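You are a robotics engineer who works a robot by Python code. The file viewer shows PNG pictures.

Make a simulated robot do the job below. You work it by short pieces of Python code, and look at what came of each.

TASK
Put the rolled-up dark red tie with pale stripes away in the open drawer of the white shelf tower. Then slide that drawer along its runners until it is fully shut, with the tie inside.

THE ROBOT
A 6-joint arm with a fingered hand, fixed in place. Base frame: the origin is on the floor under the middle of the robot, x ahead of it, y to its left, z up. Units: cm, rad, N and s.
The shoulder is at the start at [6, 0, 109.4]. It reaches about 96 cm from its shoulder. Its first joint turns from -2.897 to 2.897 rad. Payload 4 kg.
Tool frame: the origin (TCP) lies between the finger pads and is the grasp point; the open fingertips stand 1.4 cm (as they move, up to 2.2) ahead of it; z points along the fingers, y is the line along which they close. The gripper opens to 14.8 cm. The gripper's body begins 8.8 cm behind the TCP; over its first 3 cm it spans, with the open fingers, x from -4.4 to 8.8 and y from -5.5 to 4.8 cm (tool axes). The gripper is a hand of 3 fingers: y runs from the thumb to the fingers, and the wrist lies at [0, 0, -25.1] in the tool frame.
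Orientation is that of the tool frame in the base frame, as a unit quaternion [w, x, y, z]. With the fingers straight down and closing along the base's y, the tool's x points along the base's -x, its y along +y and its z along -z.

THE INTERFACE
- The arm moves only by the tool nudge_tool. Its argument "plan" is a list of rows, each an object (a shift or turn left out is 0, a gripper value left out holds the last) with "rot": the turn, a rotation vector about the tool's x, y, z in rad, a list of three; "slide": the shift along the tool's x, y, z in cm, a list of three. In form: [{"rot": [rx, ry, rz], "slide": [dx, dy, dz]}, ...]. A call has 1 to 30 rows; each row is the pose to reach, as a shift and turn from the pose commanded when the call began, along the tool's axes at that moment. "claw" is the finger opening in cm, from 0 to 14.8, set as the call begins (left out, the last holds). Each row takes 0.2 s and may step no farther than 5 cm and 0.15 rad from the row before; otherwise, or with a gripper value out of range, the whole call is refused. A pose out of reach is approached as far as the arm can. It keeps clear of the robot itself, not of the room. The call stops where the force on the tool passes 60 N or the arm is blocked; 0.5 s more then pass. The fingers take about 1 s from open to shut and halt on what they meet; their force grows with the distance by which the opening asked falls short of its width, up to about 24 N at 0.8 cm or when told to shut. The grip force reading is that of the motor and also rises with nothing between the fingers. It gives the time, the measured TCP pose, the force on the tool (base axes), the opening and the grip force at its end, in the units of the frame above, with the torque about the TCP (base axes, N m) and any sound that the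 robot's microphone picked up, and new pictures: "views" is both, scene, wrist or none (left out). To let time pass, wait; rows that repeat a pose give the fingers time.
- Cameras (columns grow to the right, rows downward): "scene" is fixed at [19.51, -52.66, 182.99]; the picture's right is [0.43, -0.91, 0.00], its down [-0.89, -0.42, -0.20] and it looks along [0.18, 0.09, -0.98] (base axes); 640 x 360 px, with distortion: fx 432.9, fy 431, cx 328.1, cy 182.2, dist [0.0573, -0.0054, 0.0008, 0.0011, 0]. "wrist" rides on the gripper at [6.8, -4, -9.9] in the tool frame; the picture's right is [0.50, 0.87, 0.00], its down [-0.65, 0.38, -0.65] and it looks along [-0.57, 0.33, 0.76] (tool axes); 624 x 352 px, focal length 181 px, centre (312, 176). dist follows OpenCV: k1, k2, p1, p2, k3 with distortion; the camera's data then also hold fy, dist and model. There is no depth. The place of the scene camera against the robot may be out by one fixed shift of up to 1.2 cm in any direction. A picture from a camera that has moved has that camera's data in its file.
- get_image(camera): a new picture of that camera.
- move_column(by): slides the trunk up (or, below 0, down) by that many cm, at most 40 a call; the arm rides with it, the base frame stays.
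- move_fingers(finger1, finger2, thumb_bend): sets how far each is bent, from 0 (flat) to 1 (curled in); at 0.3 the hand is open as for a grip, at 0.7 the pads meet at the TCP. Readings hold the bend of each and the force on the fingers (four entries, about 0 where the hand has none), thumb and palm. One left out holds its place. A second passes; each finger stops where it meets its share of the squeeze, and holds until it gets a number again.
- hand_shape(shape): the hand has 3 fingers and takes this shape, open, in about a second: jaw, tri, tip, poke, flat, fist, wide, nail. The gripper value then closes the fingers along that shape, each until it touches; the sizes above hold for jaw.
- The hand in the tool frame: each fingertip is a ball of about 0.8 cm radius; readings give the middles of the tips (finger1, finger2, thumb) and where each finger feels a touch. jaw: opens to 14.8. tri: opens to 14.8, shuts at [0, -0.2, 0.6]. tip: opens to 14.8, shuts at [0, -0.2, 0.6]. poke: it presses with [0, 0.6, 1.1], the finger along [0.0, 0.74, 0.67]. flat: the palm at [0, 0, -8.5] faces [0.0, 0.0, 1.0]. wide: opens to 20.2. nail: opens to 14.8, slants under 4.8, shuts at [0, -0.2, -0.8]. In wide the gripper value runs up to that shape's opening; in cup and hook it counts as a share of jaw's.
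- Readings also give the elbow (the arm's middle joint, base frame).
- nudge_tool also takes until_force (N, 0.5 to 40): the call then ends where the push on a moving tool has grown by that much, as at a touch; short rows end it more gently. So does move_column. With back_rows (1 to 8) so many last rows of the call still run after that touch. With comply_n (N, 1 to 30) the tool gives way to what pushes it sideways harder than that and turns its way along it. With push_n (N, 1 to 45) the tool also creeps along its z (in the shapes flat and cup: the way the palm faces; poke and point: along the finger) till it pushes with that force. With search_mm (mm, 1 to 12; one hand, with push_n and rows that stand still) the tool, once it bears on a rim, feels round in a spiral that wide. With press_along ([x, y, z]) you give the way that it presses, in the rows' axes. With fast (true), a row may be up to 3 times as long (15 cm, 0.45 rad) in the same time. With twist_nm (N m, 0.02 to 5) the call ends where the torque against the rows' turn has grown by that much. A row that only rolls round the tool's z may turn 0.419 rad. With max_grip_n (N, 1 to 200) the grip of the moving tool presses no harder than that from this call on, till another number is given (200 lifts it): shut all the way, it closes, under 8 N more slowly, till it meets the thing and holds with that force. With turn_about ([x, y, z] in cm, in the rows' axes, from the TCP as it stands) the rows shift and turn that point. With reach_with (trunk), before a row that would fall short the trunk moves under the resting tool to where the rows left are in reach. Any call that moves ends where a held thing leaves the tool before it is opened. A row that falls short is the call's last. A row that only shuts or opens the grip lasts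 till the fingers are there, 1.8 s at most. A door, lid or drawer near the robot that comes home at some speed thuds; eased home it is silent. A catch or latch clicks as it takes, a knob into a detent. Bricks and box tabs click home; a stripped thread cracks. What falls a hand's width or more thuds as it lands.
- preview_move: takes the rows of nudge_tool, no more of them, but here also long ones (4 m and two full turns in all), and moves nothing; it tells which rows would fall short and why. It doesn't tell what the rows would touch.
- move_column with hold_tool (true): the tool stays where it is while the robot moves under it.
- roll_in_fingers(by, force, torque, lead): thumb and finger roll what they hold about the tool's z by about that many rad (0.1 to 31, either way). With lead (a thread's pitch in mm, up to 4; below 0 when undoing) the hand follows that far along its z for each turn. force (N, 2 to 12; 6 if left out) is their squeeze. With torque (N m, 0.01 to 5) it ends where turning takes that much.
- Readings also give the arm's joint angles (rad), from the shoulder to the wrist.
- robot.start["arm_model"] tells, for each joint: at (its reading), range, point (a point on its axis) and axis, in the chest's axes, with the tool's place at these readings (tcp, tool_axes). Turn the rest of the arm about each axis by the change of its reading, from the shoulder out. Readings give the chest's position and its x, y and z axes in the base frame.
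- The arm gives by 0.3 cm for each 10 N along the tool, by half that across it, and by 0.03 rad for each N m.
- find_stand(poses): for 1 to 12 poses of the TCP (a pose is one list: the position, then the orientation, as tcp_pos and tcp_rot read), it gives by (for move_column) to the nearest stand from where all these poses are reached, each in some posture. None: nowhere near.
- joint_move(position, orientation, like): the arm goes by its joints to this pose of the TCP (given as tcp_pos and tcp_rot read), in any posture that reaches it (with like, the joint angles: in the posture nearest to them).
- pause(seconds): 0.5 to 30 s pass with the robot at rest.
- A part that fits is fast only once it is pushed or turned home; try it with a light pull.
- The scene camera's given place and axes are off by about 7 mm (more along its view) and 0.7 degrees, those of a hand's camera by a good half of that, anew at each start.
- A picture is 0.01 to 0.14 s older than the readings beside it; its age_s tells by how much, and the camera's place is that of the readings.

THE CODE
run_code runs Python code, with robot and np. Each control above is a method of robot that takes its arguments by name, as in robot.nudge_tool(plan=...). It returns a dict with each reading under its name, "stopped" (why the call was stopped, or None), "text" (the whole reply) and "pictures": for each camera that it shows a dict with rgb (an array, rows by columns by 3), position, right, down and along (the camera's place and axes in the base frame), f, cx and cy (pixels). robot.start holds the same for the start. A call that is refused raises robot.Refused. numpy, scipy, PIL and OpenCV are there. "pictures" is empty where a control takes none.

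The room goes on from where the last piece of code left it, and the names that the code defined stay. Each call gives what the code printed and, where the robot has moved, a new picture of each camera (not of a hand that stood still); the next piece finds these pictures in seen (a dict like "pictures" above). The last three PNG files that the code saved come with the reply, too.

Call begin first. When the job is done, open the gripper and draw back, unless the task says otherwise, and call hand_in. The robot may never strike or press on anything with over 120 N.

Request:
begin()

```text
The code runs in /workdir/runs/start0.
clock: 0.0
tcp_pos: [35.16, -34.11, 120.5]
tcp_rot: [0.0, 0.001, 1.0, -0.001]
force: [0.2, -0.4, 0.4]
torque: [0.01, 0.0, -0.01]
gripper_width: 14.79
grip_force: 0.0
shape: jaw
bend: [0.3, 0.3, 0.3]
finger forces: [0.1, 0.0, 0.1, 0.0, 0.0, 0.0]
fingertips: [[7.11, 4.01, 0.62], [-7.12, 4.11, 0.58], [0.01, -8.22, 0.55]]
joint angles: [0.862, 0.255, 0.0, 1.459, -0.524, 1.714, -2.957]
elbow: [15.04, -10.45, 146.43]
trunk travel left (down, up): [-52.5, 6.5]
chest position: [0.07, 0.12, 109.27]
chest axes: [[1.0, -0.0004, 0.0], [0.0004, 1.0, 0.0002], [0.0, -0.0002, 1.0]]
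at 0 s; pictures: scene, wrist
```

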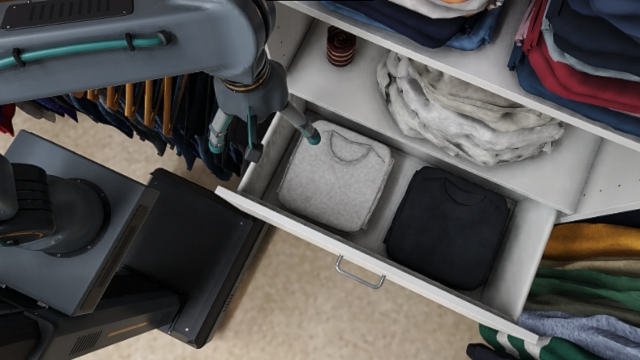

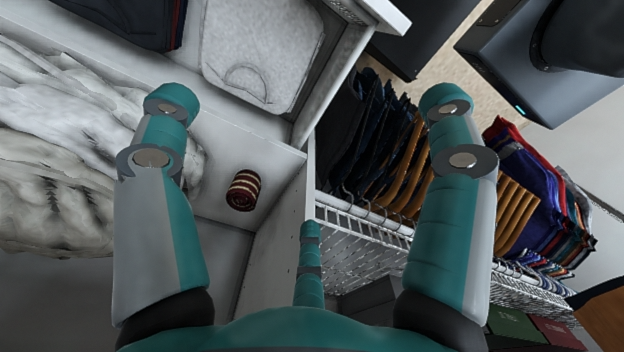

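```python
import numpy as np, cv2
from PIL import Image
print({k:v for k,v in robot.start.items() if k not in ('pictures','text')})
for k,p in robot.start['pictures'].items():
    print(k,{a:b for a,b in p.items() if a!='rgb'})
    Image.fromarray(p['rgb']).resize((p['rgb'].shape[1]*3,p['rgb'].shape[0]*3),Image.BICUBIC).save(k+'_big.png')
```

```text
{'stopped': None, 'clock': 0.0, 'tcp_pos': [35.16, -34.11, 120.5], 'tcp_rot': [0.0, 0.001, 1.0, -0.001], 'force': [0.2, -0.4, 0.4], 'torque': [0.01, 0.0, -0.01], 'gripper_width': 14.79, 'grip_force': 0.0, 'shape': 'jaw', 'bend': [0.3, 0.3, 0.3], 'finger forces': [0.1, 0.0, 0.1, 0.0, 0.0, 0.0], 'fingertips': [[7.11, 4.01, 0.62], [-7.12, 4.11, 0.58], [0.01, -8.22, 0.55]], 'joint angles': [0.862, 0.255, 0.0, 1.459, -0.524, 1.714, -2.957], 'elbow': [15.04, -10.45, 146.43], 'trunk travel left (down, up)': [-52.5, 6.5], 'chest position': [0.07, 0.12, 109.27], 'chest axes': [[1.0, -0.0004, 0.0], [0.0004, 1.0, 0.0002], [0.0, -0.0002, 1.0]], 'arm_model': {'at': [0.86202, 0.25482, 0.0, 1.45927, -0.52342, 1.71426, -2.95589], 'range': [[-2.86234, 2.86234], [-1.46608, 2.05949], [0.0, 0.0], [0.03491, 2.56563], [-2.86234, 2.86234], [-2.86234, 2.86234], [-3.00197, 3.00197]], 'point': [[6.0, 0.02, -16.55], [6.0, 0.02, 0.05], [7.93, -2.22, 11.44], [14.8, -10.23, 37.05], [21.58, -18.14, 39.35], [35.25, -34.07, 36.33], [35.25, -34.08, 29.33]], 'axis': [[0.0, -0.0002, -1.0], [0.7591, 0.651, -0.0001], [0.0, 0.0, 0.0], [0.7591, 0.651, -0.0001], [0.6443, -0.7514, -0.1426], [0.8514, 0.1592, -0.4998], [0.0005, -0.0002, -1.0]], 'slides': [False, False, False, False, False, False, False], 'tcp': [35.26, -34.08, 11.26], 'tool_axes': [[-1.0, 0.0006, -0.0005], [0.0006, 1.0, -0.0002], [0.0005, -0.0002, -1.0]]}}
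scene {'position': array([ 19.51, -52.66, 182.99]), 'right': array([ 0.4254, -0.905 ,  0.    ]), 'down': array([-0.8864, -0.4166, -0.2017]), 'along': array([ 0.1825,  0.0858, -0.9795]), 'f': 432.9, 'cx': 328.1, 'cy': 182.2, 'fy': 431.0, 'dist': array([ 0.0573, -0.0054,  0.0008,  0.0011,  0.    ]), 'model': 'radial', 'age_s': 0.086}
wrist {'position': array([ 28.35, -38.21, 130.47]), 'right': array([-0.4997,  0.8662,  0.0011]), 'down': array([0.6563, 0.3778, 0.6531]), 'along': array([ 0.5653,  0.3271, -0.7572]), 'f': 181.1, 'cx': 312.0, 'cy': 176.0, 'age_s': 0.026}
at 0 s; pictures: scene_big.png, wrist_big.png
```

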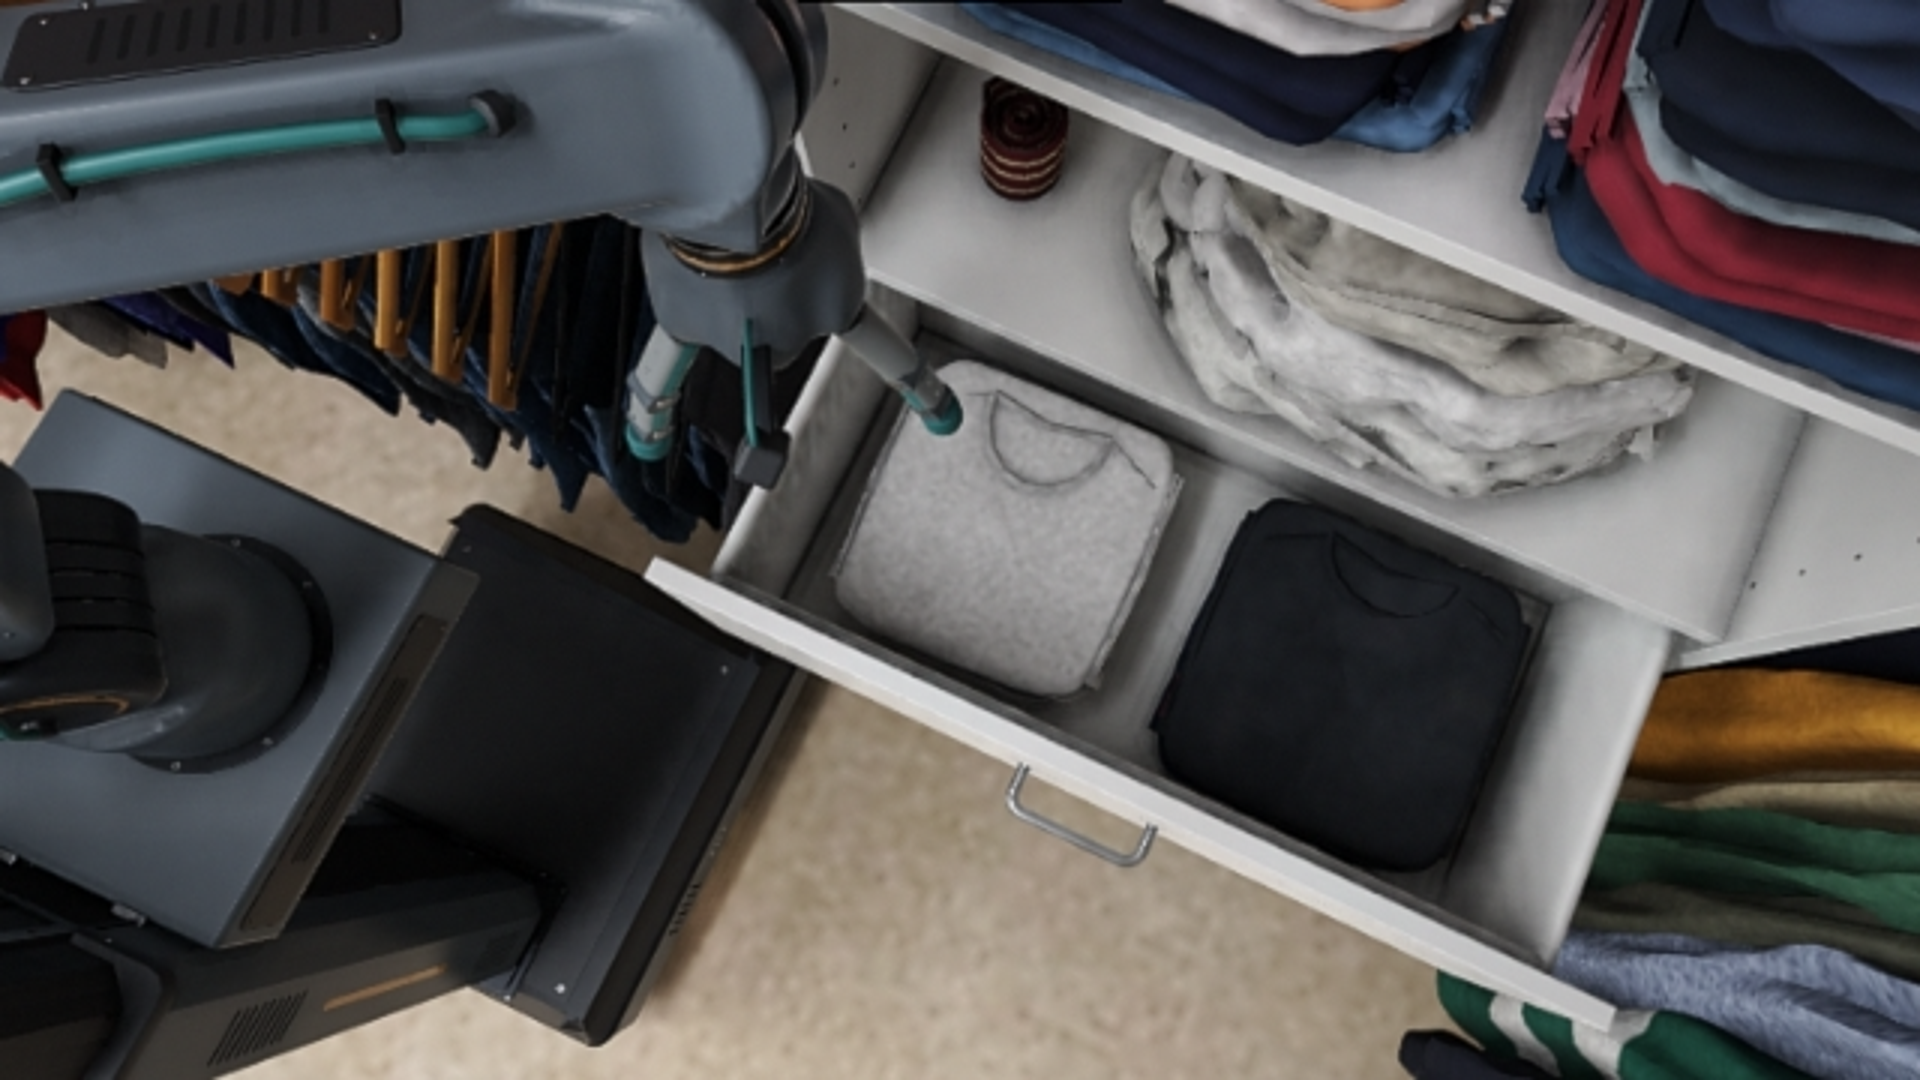

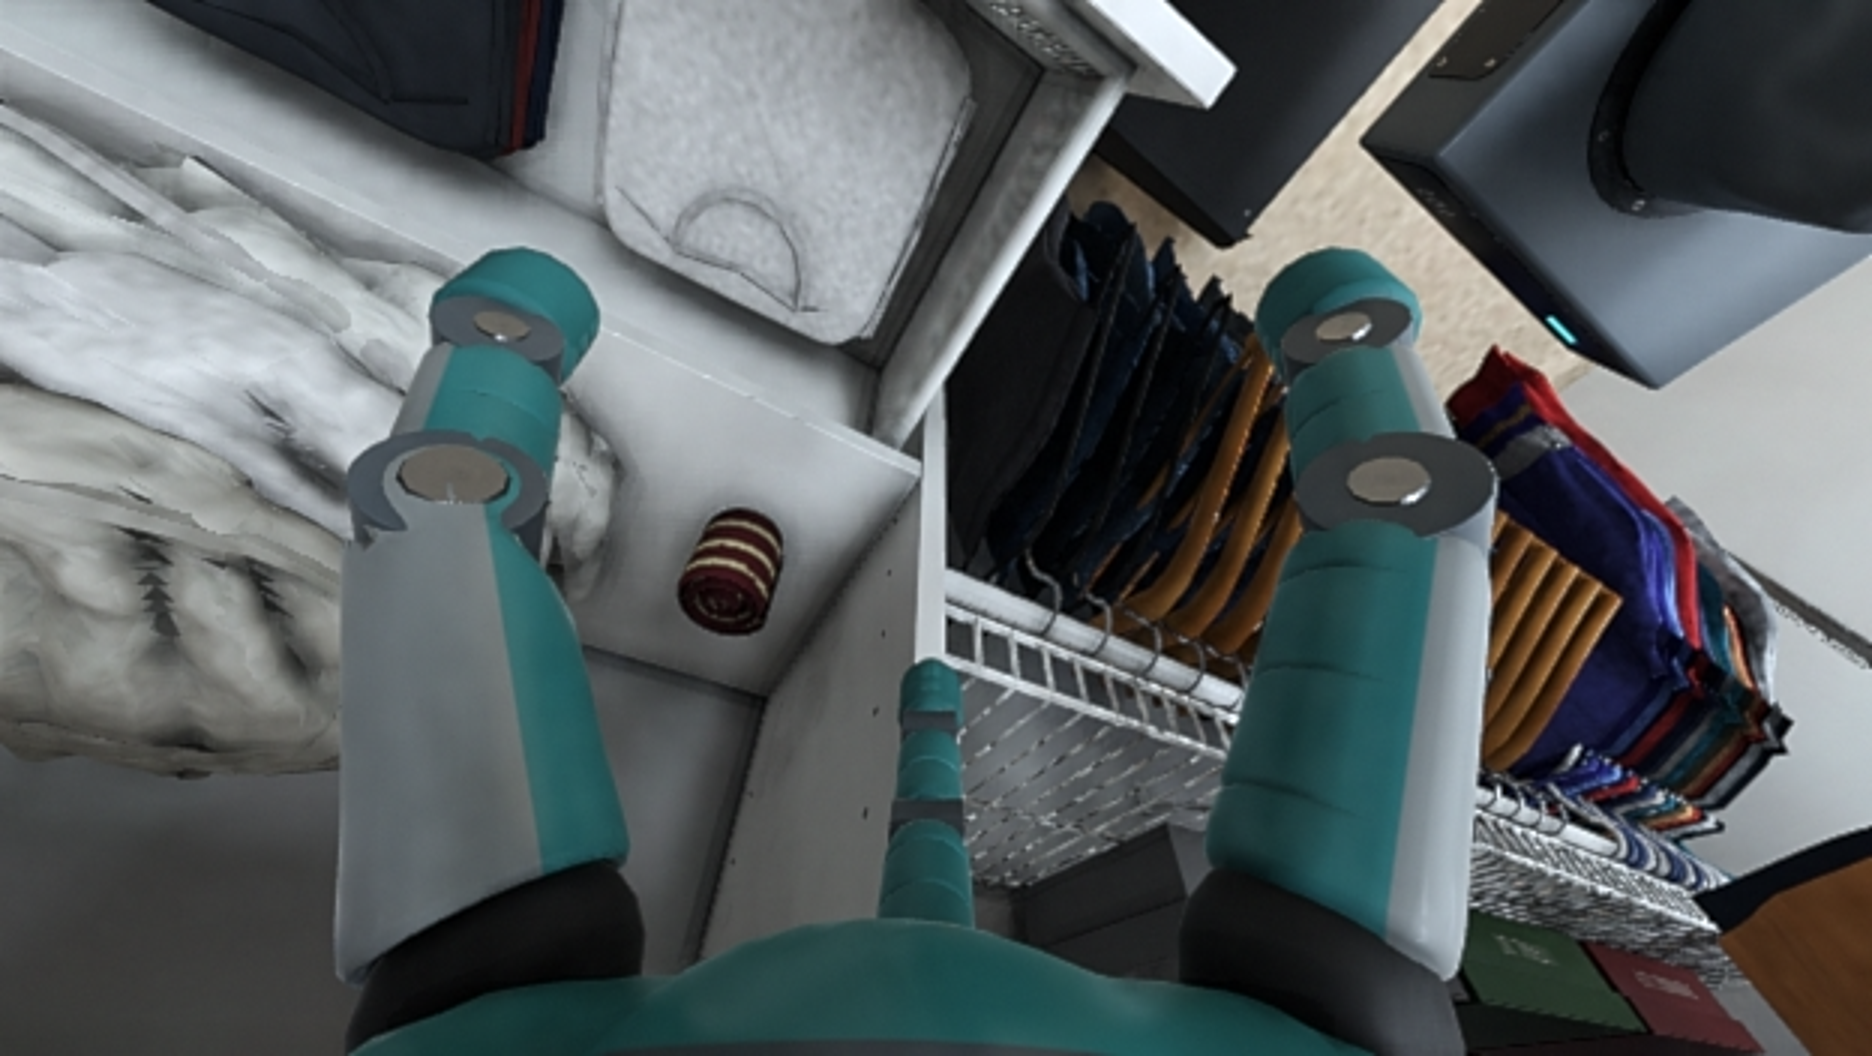

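```python
from scipy.spatial.transform import Rotation as Rot
np.set_printoptions(precision=2,suppress=True)
def ray(p,u,v):
    if 'dist' in p and p['dist'] is not None:
        K=np.array([[p['f'],0,p['cx']],[0,p.get('fy',p['f']),p['cy']],[0,0,1]])
        x,y=cv2.undistortPoints(np.array([[[u,v]]],float),K,np.array(p['dist'],float))[0,0]
    else:
        x,y=(u-p['cx'])/p['f'],(v-p['cy'])/p['f']
    d=x*np.array(p['right'])+y*np.array(p['down'])+np.array(p['along'])
    return np.array(p['position'],float),d/np.linalg.norm(d)
def proj(p,X):
    X=np.atleast_2d(X)-p['position']
    c=np.stack([X@p['right'],X@p['down'],X@p['along']],1)
    K=np.array([[p['f'],0,p['cx']],[0,p.get('fy',p['f']),p['cy']],[0,0,1]])
    d=np.array(p.get('dist',np.zeros(5)),float)
    return cv2.projectPoints(c,np.zeros(3),np.zeros(3),K,d)[0][:,0]
def tri(*obs):
    A=np.zeros((3,3));b=np.zeros(3);rs=[]
    for p,u,v in obs:
        o,d=ray(p,u,v);M=np.eye(3)-np.outer(d,d);A+=M;b+=M@o;rs.append((o,M))
    X=np.linalg.solve(A,b)
    return X,[round(float(np.linalg.norm(M@(X-o))),2) for o,M in rs]
def onplane(p,u,v,ax,val):
    o,d=ray(p,u,v);return o+d*(val-o[ax])/d[ax]
S0=robot.start['pictures']['scene'];W0=robot.start['pictures']['wrist']
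def b3(u,v): return ((u+.5)/3-.5,(v+.5)/3-.5)
for n,s,w in [('tie top',(1023,115),(722,598)),('shelf front left',(866,272),(918,470)),('drawer front top left outer',(645,575),(1237,70)),('drawer front top left inner',(655,558),(1208,106)),('collar L',(995,393),(800,308)),('collar R',(1113,440),(675,245)),('dark shirt back left',(1262,502),(510,155))]:
    print(n,tri((S0,*b3(*s)),(W0,*b3(*w))))
```

```text
tie top (array([ 61.35, -36.3 , 104.52]), [0.71, 0.71])
shelf front left (array([ 51.24, -27.4 ,  93.4 ]), [0.62, 0.62])
drawer front top left outer (array([ 23.52, -28.72, 106.31]), [0.48, 0.48])
drawer front top left inner (array([ 24.68, -28.75, 106.16]), [0.51, 0.51])
collar L (array([ 49.02, -39.77,  83.09]), [1.08, 1.08])
collar R (array([ 48.73, -49.85,  84.9 ]), [1.16, 1.16])
dark shirt back left (array([ 49.65, -62.38,  82.66]), [1.21, 1.21])
at 0 s; pictures: none, as the robot has not moved
```

```python
def q2R(q): return Rot.from_quat([q[1],q[2],q[3],q[0]]).as_matrix()
def R2q(R):
    q=Rot.from_matrix(R).as_quat(); return [float(q[3]),float(q[0]),float(q[1]),float(q[2])]
last=robot.start
def cur(): return np.array(last['tcp_pos']),q2R(last['tcp_rot'])
def brief(r):
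    print({k:r.get(k) for k in ['stopped','clock','tcp_pos','tcp_rot','force','torque','gripper_width','grip_force','finger forces','joint angles','elbow','trunk travel left (down, up)']})
def rows_to(P,R=None,step=3.0,astep=0.1):
    p0,R0=cur()
    if R is None:R=R0
    d=R0.T@(np.array(P,float)-p0); rv=Rot.from_matrix(R0.T@R).as_rotvec()
    n=int(max(1,np.ceil(np.linalg.norm(d)/step),np.ceil(np.linalg.norm(rv)/astep)))
    return [{'rot':(rv*i/n).tolist(),'slide':(d*i/n).tolist()} for i in range(1,n+1)]
def go(P,R=None,step=3.0,astep=0.1,views='both',hold=0,quiet=False,**kw):
    global last
    rows=rows_to(P,R,step,astep)
    assert len(rows)+hold<=30,len(rows)
    rows+= [rows[-1]]*hold
    last=robot.nudge_tool(plan=rows,views=views,**kw)
    if not quiet: brief(last)
    return last
def big(p,name,s=3,crop=None):
    im=Image.fromarray(p['rgb'])
    if crop: im=im.crop(crop)
    im.resize((im.width*s,im.height*s),Image.BICUBIC).save(name)
Rd=np.array([[-1,0,0],[0,1,0],[0,0,-1.]])
r=go([33,-56,120.5],Rd,hold=2)
W1=r['pictures']['wrist'];S1=r['pictures']['scene']
big(W1,'w1.png');big(S1,'s1.png')
```

```text
{'stopped': None, 'clock': 0.9, 'tcp_pos': [34.84, -37.61, 120.5], 'tcp_rot': [0.001, 0.004, 1.0, -0.003], 'force': [0.5, -0.1, -0.4], 'torque': [0.04, 0.0, 0.02], 'gripper_width': 14.79, 'grip_force': 0.0, 'finger forces': [0.0, 0.1, 0.1, 0.0, 0.0, 0.1], 'joint angles': [0.913, 0.316, 0.0, 1.372, -0.536, 1.738, -3.011], 'elbow': [15.36, -12.45, 145.5], 'trunk travel left (down, up)': [-52.5, 6.5]}
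at 1 s; pictures: scene, wrist, w1.png, s1.png
```

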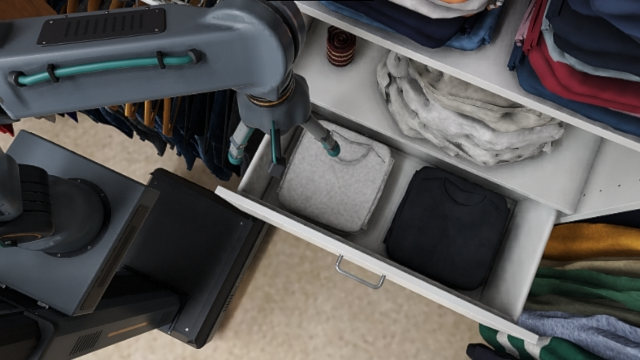

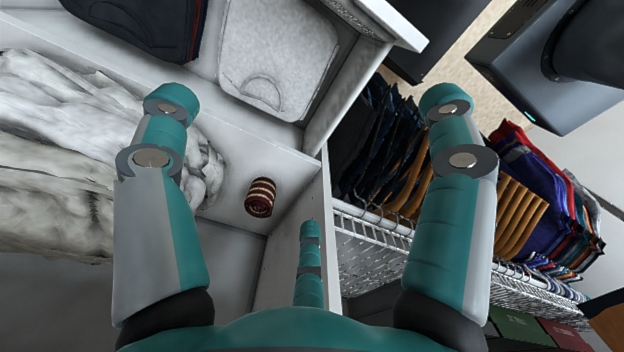

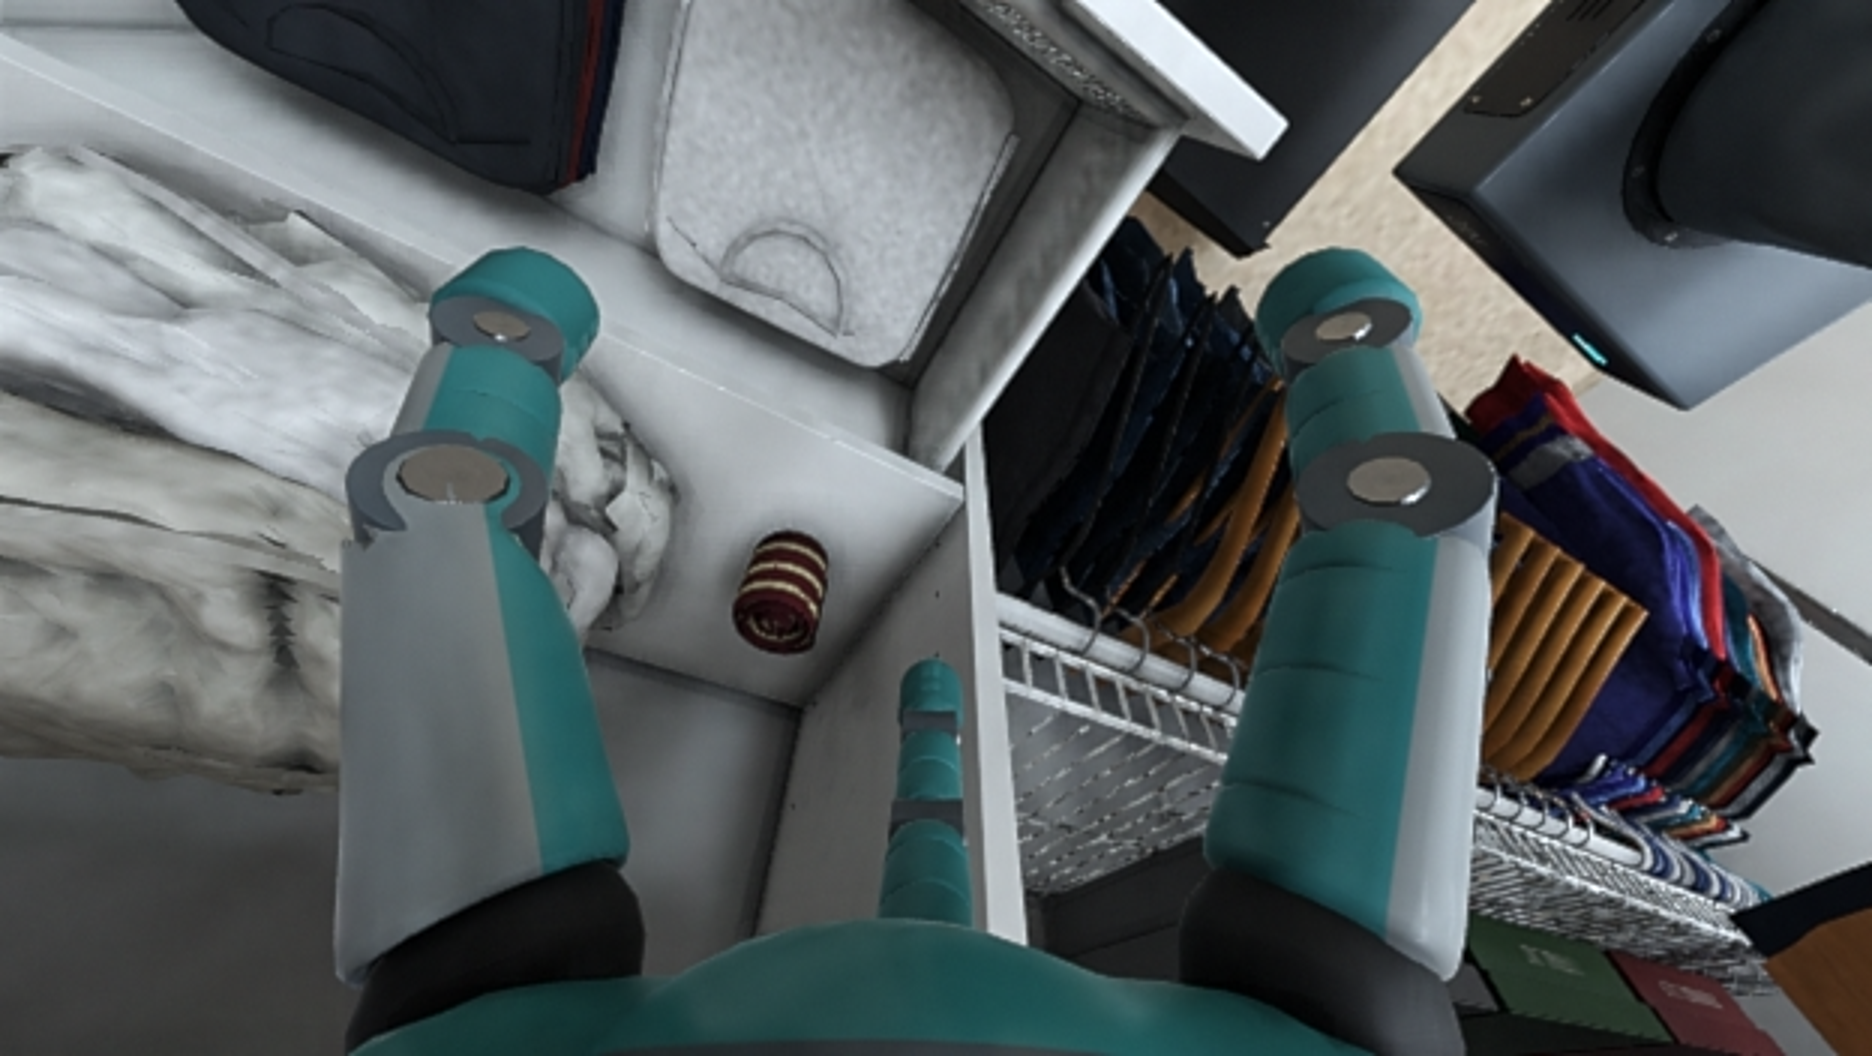

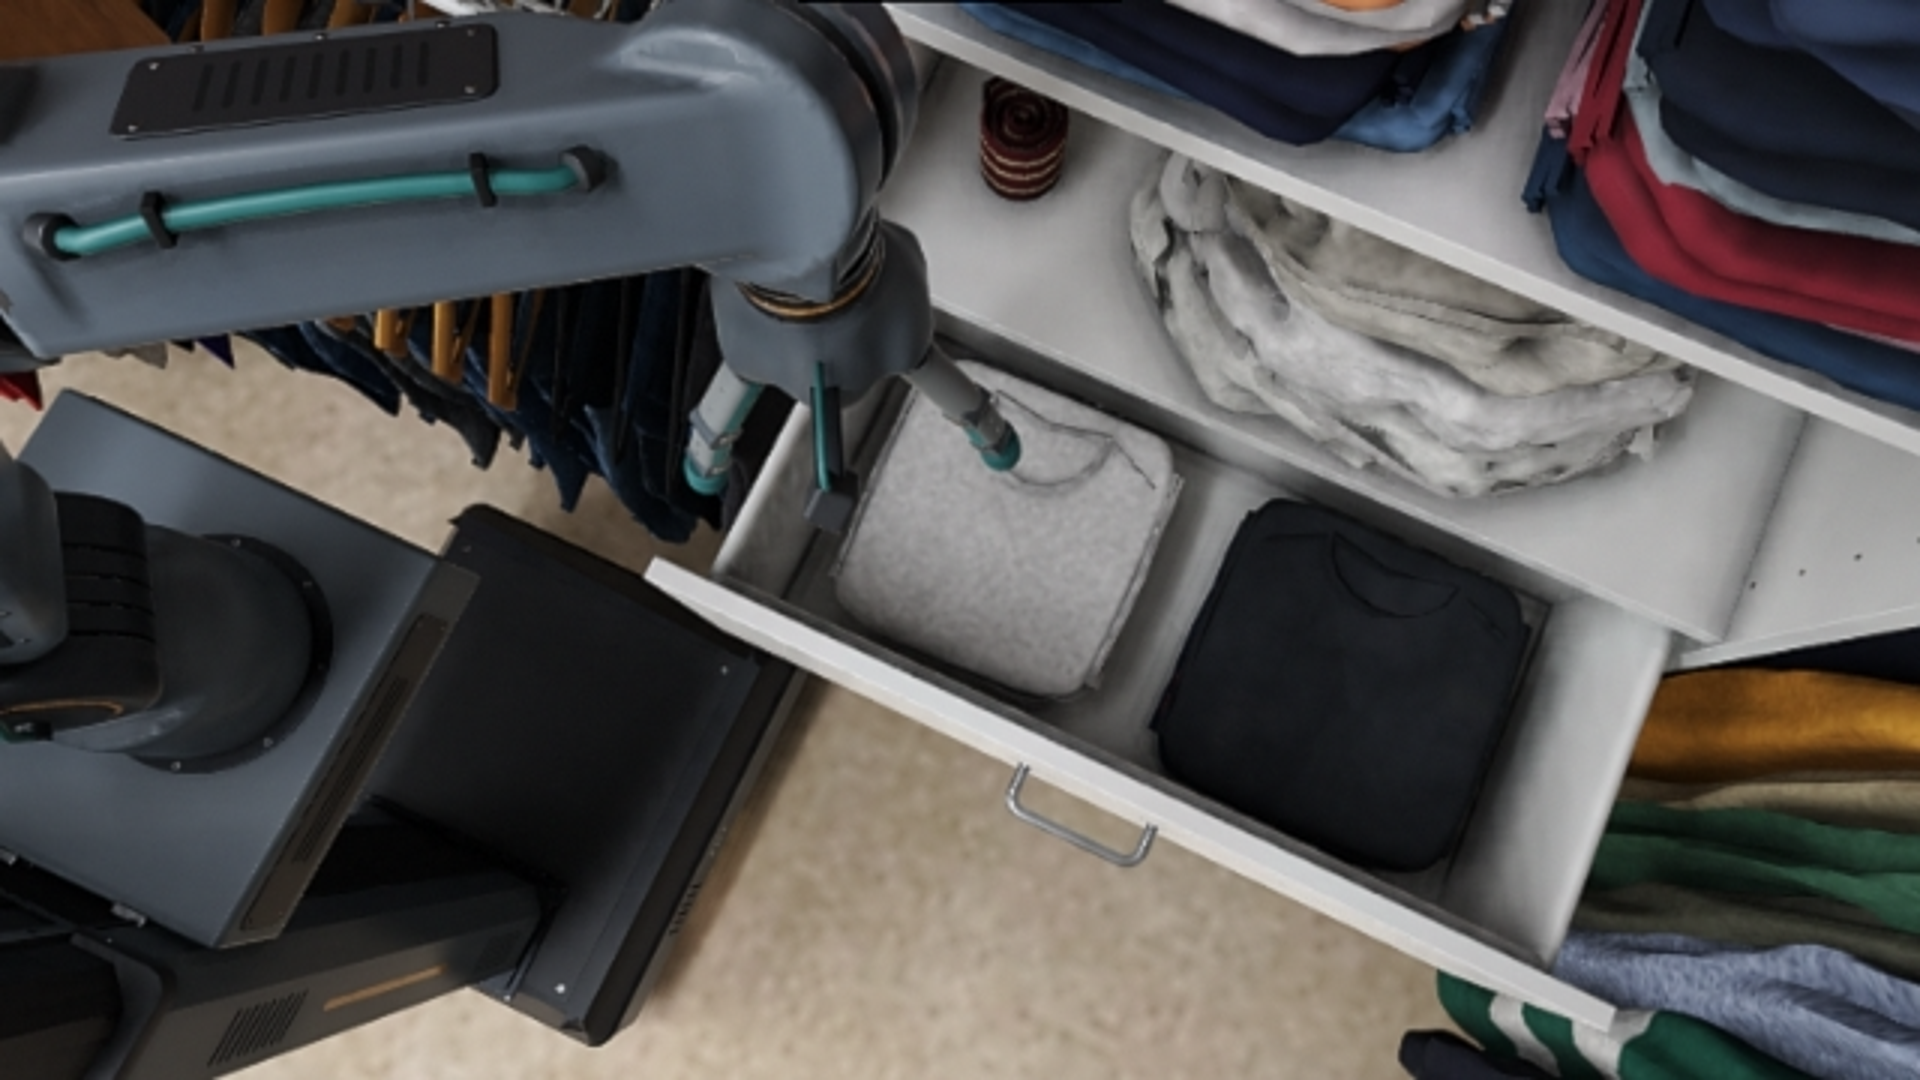

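```python
print(r['text'])
AM=robot.start['arm_model']
def fk(q,chest=None,frames=False):
    if chest is None: chest=np.array(last['chest position'])
    T=np.eye(4);pts=[]
    for i in range(7):
        a=np.array(AM['axis'][i]);p=np.array(AM['point'][i])
        pts.append(T[:3,:3]@p+T[:3,3]+chest)
        if np.linalg.norm(a)<.5: continue
        Ri=Rot.from_rotvec(a/np.linalg.norm(a)*(q[i]-AM['at'][i])).as_matrix()
        Ti=np.eye(4);Ti[:3,:3]=Ri;Ti[:3,3]=p-Ri@p
        T=T@Ti
    P=T[:3,:3]@np.array(AM['tcp'])+T[:3,3]+chest
    R=T[:3,:3]@np.array(AM['tool_axes']).T
    return (P,R,pts) if frames else (P,R)
print(fk(last['joint angles']))
from scipy.optimize import least_squares
idx=[0,1,3,4,5,6]
lo=np.array(AM['range'])[idx,0];hi=np.array(AM['range'])[idx,1]
def ik(P,R,q0,chest=None,bounded=True):
    def f(x):
        q=np.zeros(7);q[idx]=x;p,r=fk(q,chest)
        return np.r_[p-P,30*Rot.from_matrix(R.T@r).as_rotvec()]
    x0=np.clip(np.array(q0)[idx],lo+1e-3,hi-1e-3)
    s=least_squares(f,x0,bounds=(lo,hi) if bounded else (-np.inf,np.inf))
    q=np.zeros(7);q[idx]=s.x
    return q,np.linalg.norm(s.fun)
def ikall(P,R,chest=None,n=40):
    out=[];rng=np.random.default_rng(0)
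    for i in range(n):
        q0=np.zeros(7);q0[idx]=rng.uniform(lo,hi);q0[0]=rng.uniform(0,1.5);q0[1]=rng.uniform(0,1);q0[3]=rng.uniform(.8,2)
        q,e=ik(np.array(P,float),R,q0,chest)
        if e<.05 and not any(np.abs(q-o).max()<.02 for o in out): out.append(q)
    return out
def mkR(z,y):
    z=np.array(z,float);z/=np.linalg.norm(z);y=np.array(y,float);y-=z*(y@z);y/=np.linalg.norm(y)
    return np.stack([np.cross(y,z),y,z],1)
for pitch in [0,20,40,60]:
  for sy in (1,-1):
    a=np.radians(pitch)
    R=mkR([np.cos(a),0,-np.sin(a)],[0,sy,0])
    print(pitch,sy,'x axis',R[:,0],[q for q in ikall([62,-36,99],R,n=12)])
```

```text
clock: 0.9
tcp_pos: [34.84, -37.61, 120.5]
tcp_rot: [0.001, 0.004, 1.0, -0.003]
force: [0.5, -0.1, -0.4]
torque: [0.04, 0.0, 0.02]
gripper_width: 14.79
grip_force: 0.0
shape: jaw
bend: [0.3, 0.3, 0.3]
finger forces: [0.0, 0.1, 0.1, 0.0, 0.0, 0.1]
fingertips: [[7.11, 4.01, 0.62], [-7.12, 4.11, 0.58], [0.01, -8.22, 0.55]]
joint angles: [0.913, 0.316, 0.0, 1.372, -0.536, 1.738, -3.011]
elbow: [15.36, -12.45, 145.5]
out of reach, approached as far as the arm can: row 2 (row 2: joint 6 at its end (1 is at the shoulder); short by 2.0 cm and 0.017 rad)
joints allow a turn about the tool's z of: [5.934, 0.0]
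trunk travel left (down, up): [-52.5, 6.5]
chest position: [0.07, 0.11, 109.27]
chest axes: [[1.0, 0.0001, 0.0], [-0.0001, 1.0, 0.0003], [0.0, -0.0003, 1.0]]
(array([ 35.01, -37.39, 120.46]), array([[-1.  ,  0.01,  0.  ],
       [ 0.01,  1.  , -0.01],
       [-0.  , -0.01, -1.  ]]))
0 1 x axis [-0.  0. -1.] [array([ 0.86,  0.99,  0.  ,  1.86, -0.39, -1.65, -0.85]), array([0.86, 0.99, 0.  , 1.86, 1.76, 1.65, 1.3 ])]
0 -1 x axis [0. 0. 1.] [array([ 0.86,  0.99,  0.  ,  1.86, -0.39, -1.65,  2.3 ]), array([ 0.86,  0.99,  0.  ,  1.86,  1.76,  1.65, -1.84])]
20 1 x axis [-0.34  0.   -0.94] [array([ 0.84,  0.81,  0.  ,  1.86, -0.75, -1.1 , -0.84]), array([0.84, 0.81, 0.  , 1.86, 1.8 , 1.1 , 1.71])]
20 -1 x axis [0.34 0.   0.94] [array([ 0.84,  0.81,  0.  ,  1.86, -0.75, -1.1 ,  2.3 ]), array([ 0.84,  0.81,  0.  ,  1.86,  1.8 ,  1.1 , -1.44])]
40 1 x axis [-0.64  0.   -0.77] [array([ 0.78,  0.71,  0.  ,  1.73, -1.4 , -0.66, -0.4 ]), array([0.78, 0.71, 0.  , 1.73, 1.41, 0.66, 2.4 ])]
40 -1 x axis [0.64 0.   0.77] [array([ 0.78,  0.71,  0.  ,  1.73, -1.4 , -0.66,  2.74]), array([ 0.78,  0.71,  0.  ,  1.73,  1.41,  0.66, -0.74])]
60 1 x axis [-0.87  0.   -0.5 ] [array([ 0.69,  0.73,  0.  ,  1.47, -2.37, -0.71,  0.63]), array([ 0.69,  0.73,  0.  ,  1.47,  0.41,  0.71, -2.88])]
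60 -1 x axis [0.87 0.   0.5 ] [array([0.69, 0.73, 0.  , 1.47, 0.41, 0.71, 0.26])]
at 1 s; pictures: none, as the robot has not moved
```

```python
for xx in (50,52,55,58):
    print(xx,onplane(S0,*b3(900,20),0,xx),onplane(S0,*b3(1900,420),0,xx),onplane(S0,*b3(866,272),0,xx),onplane(S0,*b3(1720,643),0,xx))
Rz=lambda a:Rot.from_rotvec([0,0,a]).as_matrix()
R90=Rd@Rz(np.pi/2)
r=go([33,-40,120.5],R90,hold=2)
W2=r['pictures']['wrist'];big(W2,'w2.png')
print(r['text'])
```

```text
50 [ 50.   -34.04 129.67] [ 50.   -79.58 130.66] [ 50.   -29.02  96.97] [ 50.   -91.05  97.52]
52 [ 52.   -32.82 126.17] [ 52.   -81.35 127.22] [ 52.   -27.47  91.33] [ 52.   -93.57  91.91]
55 [ 55.   -30.99 120.92] [ 55.   -84.   122.07] [ 55.   -25.15  82.87] [ 55.   -97.35  83.5 ]
58 [ 58.   -29.16 115.68] [ 58.   -86.65 116.92] [ 58.   -22.82  74.4 ] [  58.   -101.13   75.09]
{'stopped': None, 'clock': 4.9, 'tcp_pos': [33.07, -40.07, 120.27], 'tcp_rot': [0.0, 0.707, 0.707, -0.001], 'force': [0.5, 0.4, 0.7], 'torque': [0.0, -0.01, 0.02], 'gripper_width': 14.79, 'grip_force': 0.1, 'finger forces': [0.1, 0.0, 0.0, 0.0, 0.1, 0.0], 'joint angles': [0.974, 0.347, 0.0, 1.33, -0.55, 1.763, -1.518], 'elbow': [15.59, -13.79, 145.06], 'trunk travel left (down, up)': [-52.5, 6.5]}
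clock: 4.9
tcp_pos: [33.07, -40.07, 120.27]
tcp_rot: [0.0, 0.707, 0.707, -0.001]
force: [0.5, 0.4, 0.7]
mean force: [-0.1, 0.19, -0.37]
torque: [0.0, -0.01, 0.02]
gripper_width: 14.79
grip_force: 0.1
shape: jaw
bend: [0.3, 0.3, 0.3]
finger forces: [0.1, 0.0, 0.0, 0.0, 0.1, 0.0]
fingertips: [[7.11, 4.01, 0.62], [-7.12, 4.11, 0.58], [0.01, -8.22, 0.55]]
joint angles: [0.974, 0.347, 0.0, 1.33, -0.55, 1.763, -1.518]
elbow: [15.59, -13.79, 145.06]
joints allow a turn about the tool's z of: [4.538, -1.396]
trunk travel left (down, up): [-52.5, 6.5]
chest position: [0.07, 0.1, 109.27]
chest axes: [[1.0, 0.0, 0.0], [0.0, 1.0, 0.0004], [0.0, -0.0004, 1.0]]
at 5 s; pictures: scene, wrist, w2.png
```

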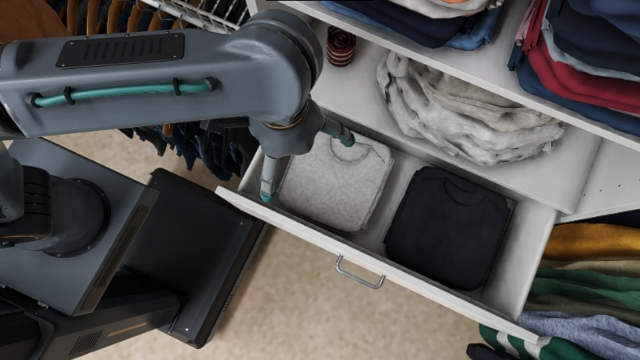

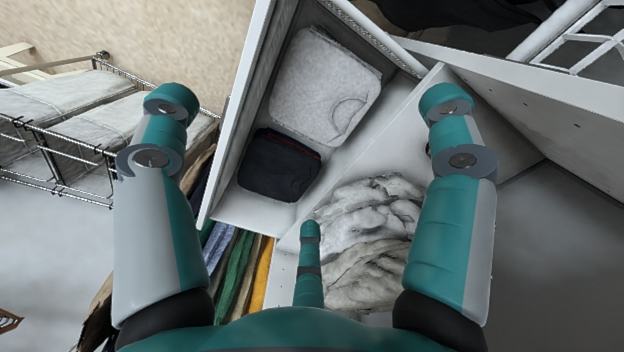

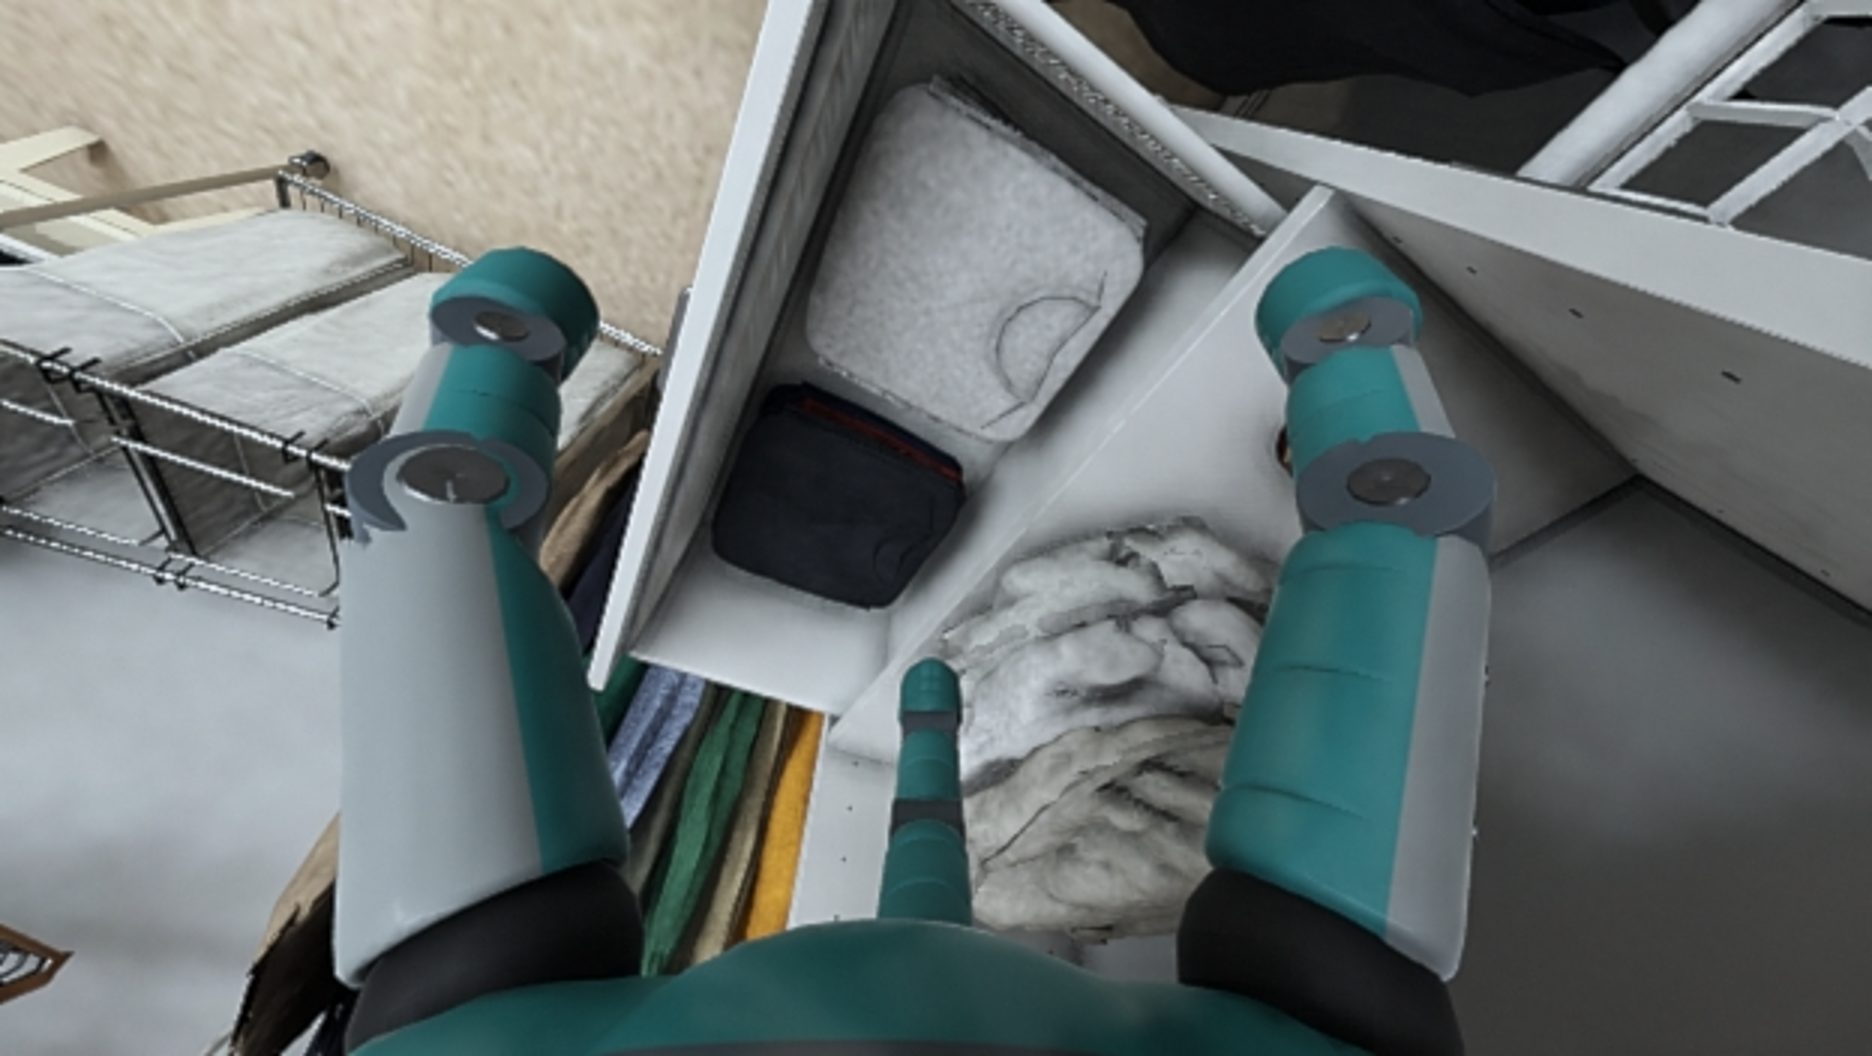

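```python
r=go([32,-62,120.5],Rd@Rz(np.radians(50)),hold=2)
W3=r['pictures']['wrist'];big(W3,'w3.png')
r=go([32,-52,120.5],Rd@Rz(np.radians(30)),hold=2)
W4=r['pictures']['wrist'];big(W4,'w4.png')
```

```text
{'stopped': None, 'clock': 7.5, 'tcp_pos': [32.23, -54.99, 120.54], 'tcp_rot': [0.001, 0.521, 0.853, -0.003], 'force': [-0.1, 0.2, -0.2], 'torque': [-0.01, 0.02, 0.05], 'gripper_width': 14.79, 'grip_force': 0.0, 'finger forces': [0.0, 0.1, 0.0, 0.0, 0.0, 0.1], 'joint angles': [1.122, 0.944, 0.0, 0.195, -1.117, 2.66, -2.71], 'elbow': [20.63, -30.39, 129.17], 'trunk travel left (down, up)': [-52.5, 6.5]}
{'stopped': None, 'clock': 9.3, 'tcp_pos': [32.16, -51.89, 120.4], 'tcp_rot': [0.001, 0.26, 0.966, 0.003], 'force': [-1.1, -0.5, 0.1], 'torque': [-0.01, 0.02, 0.01], 'gripper_width': 14.79, 'grip_force': 0.1, 'finger forces': [0.1, 0.0, 0.1, 0.1, 0.1, 0.1], 'joint angles': [1.105, 0.684, 0.0, 0.747, -0.726, 2.122, -2.878], 'elbow': [18.23, -24.55, 137.34], 'trunk travel left (down, up)': [-52.5, 6.5]}
at 9 s; pictures: scene, wrist, w3.png, w4.png
```

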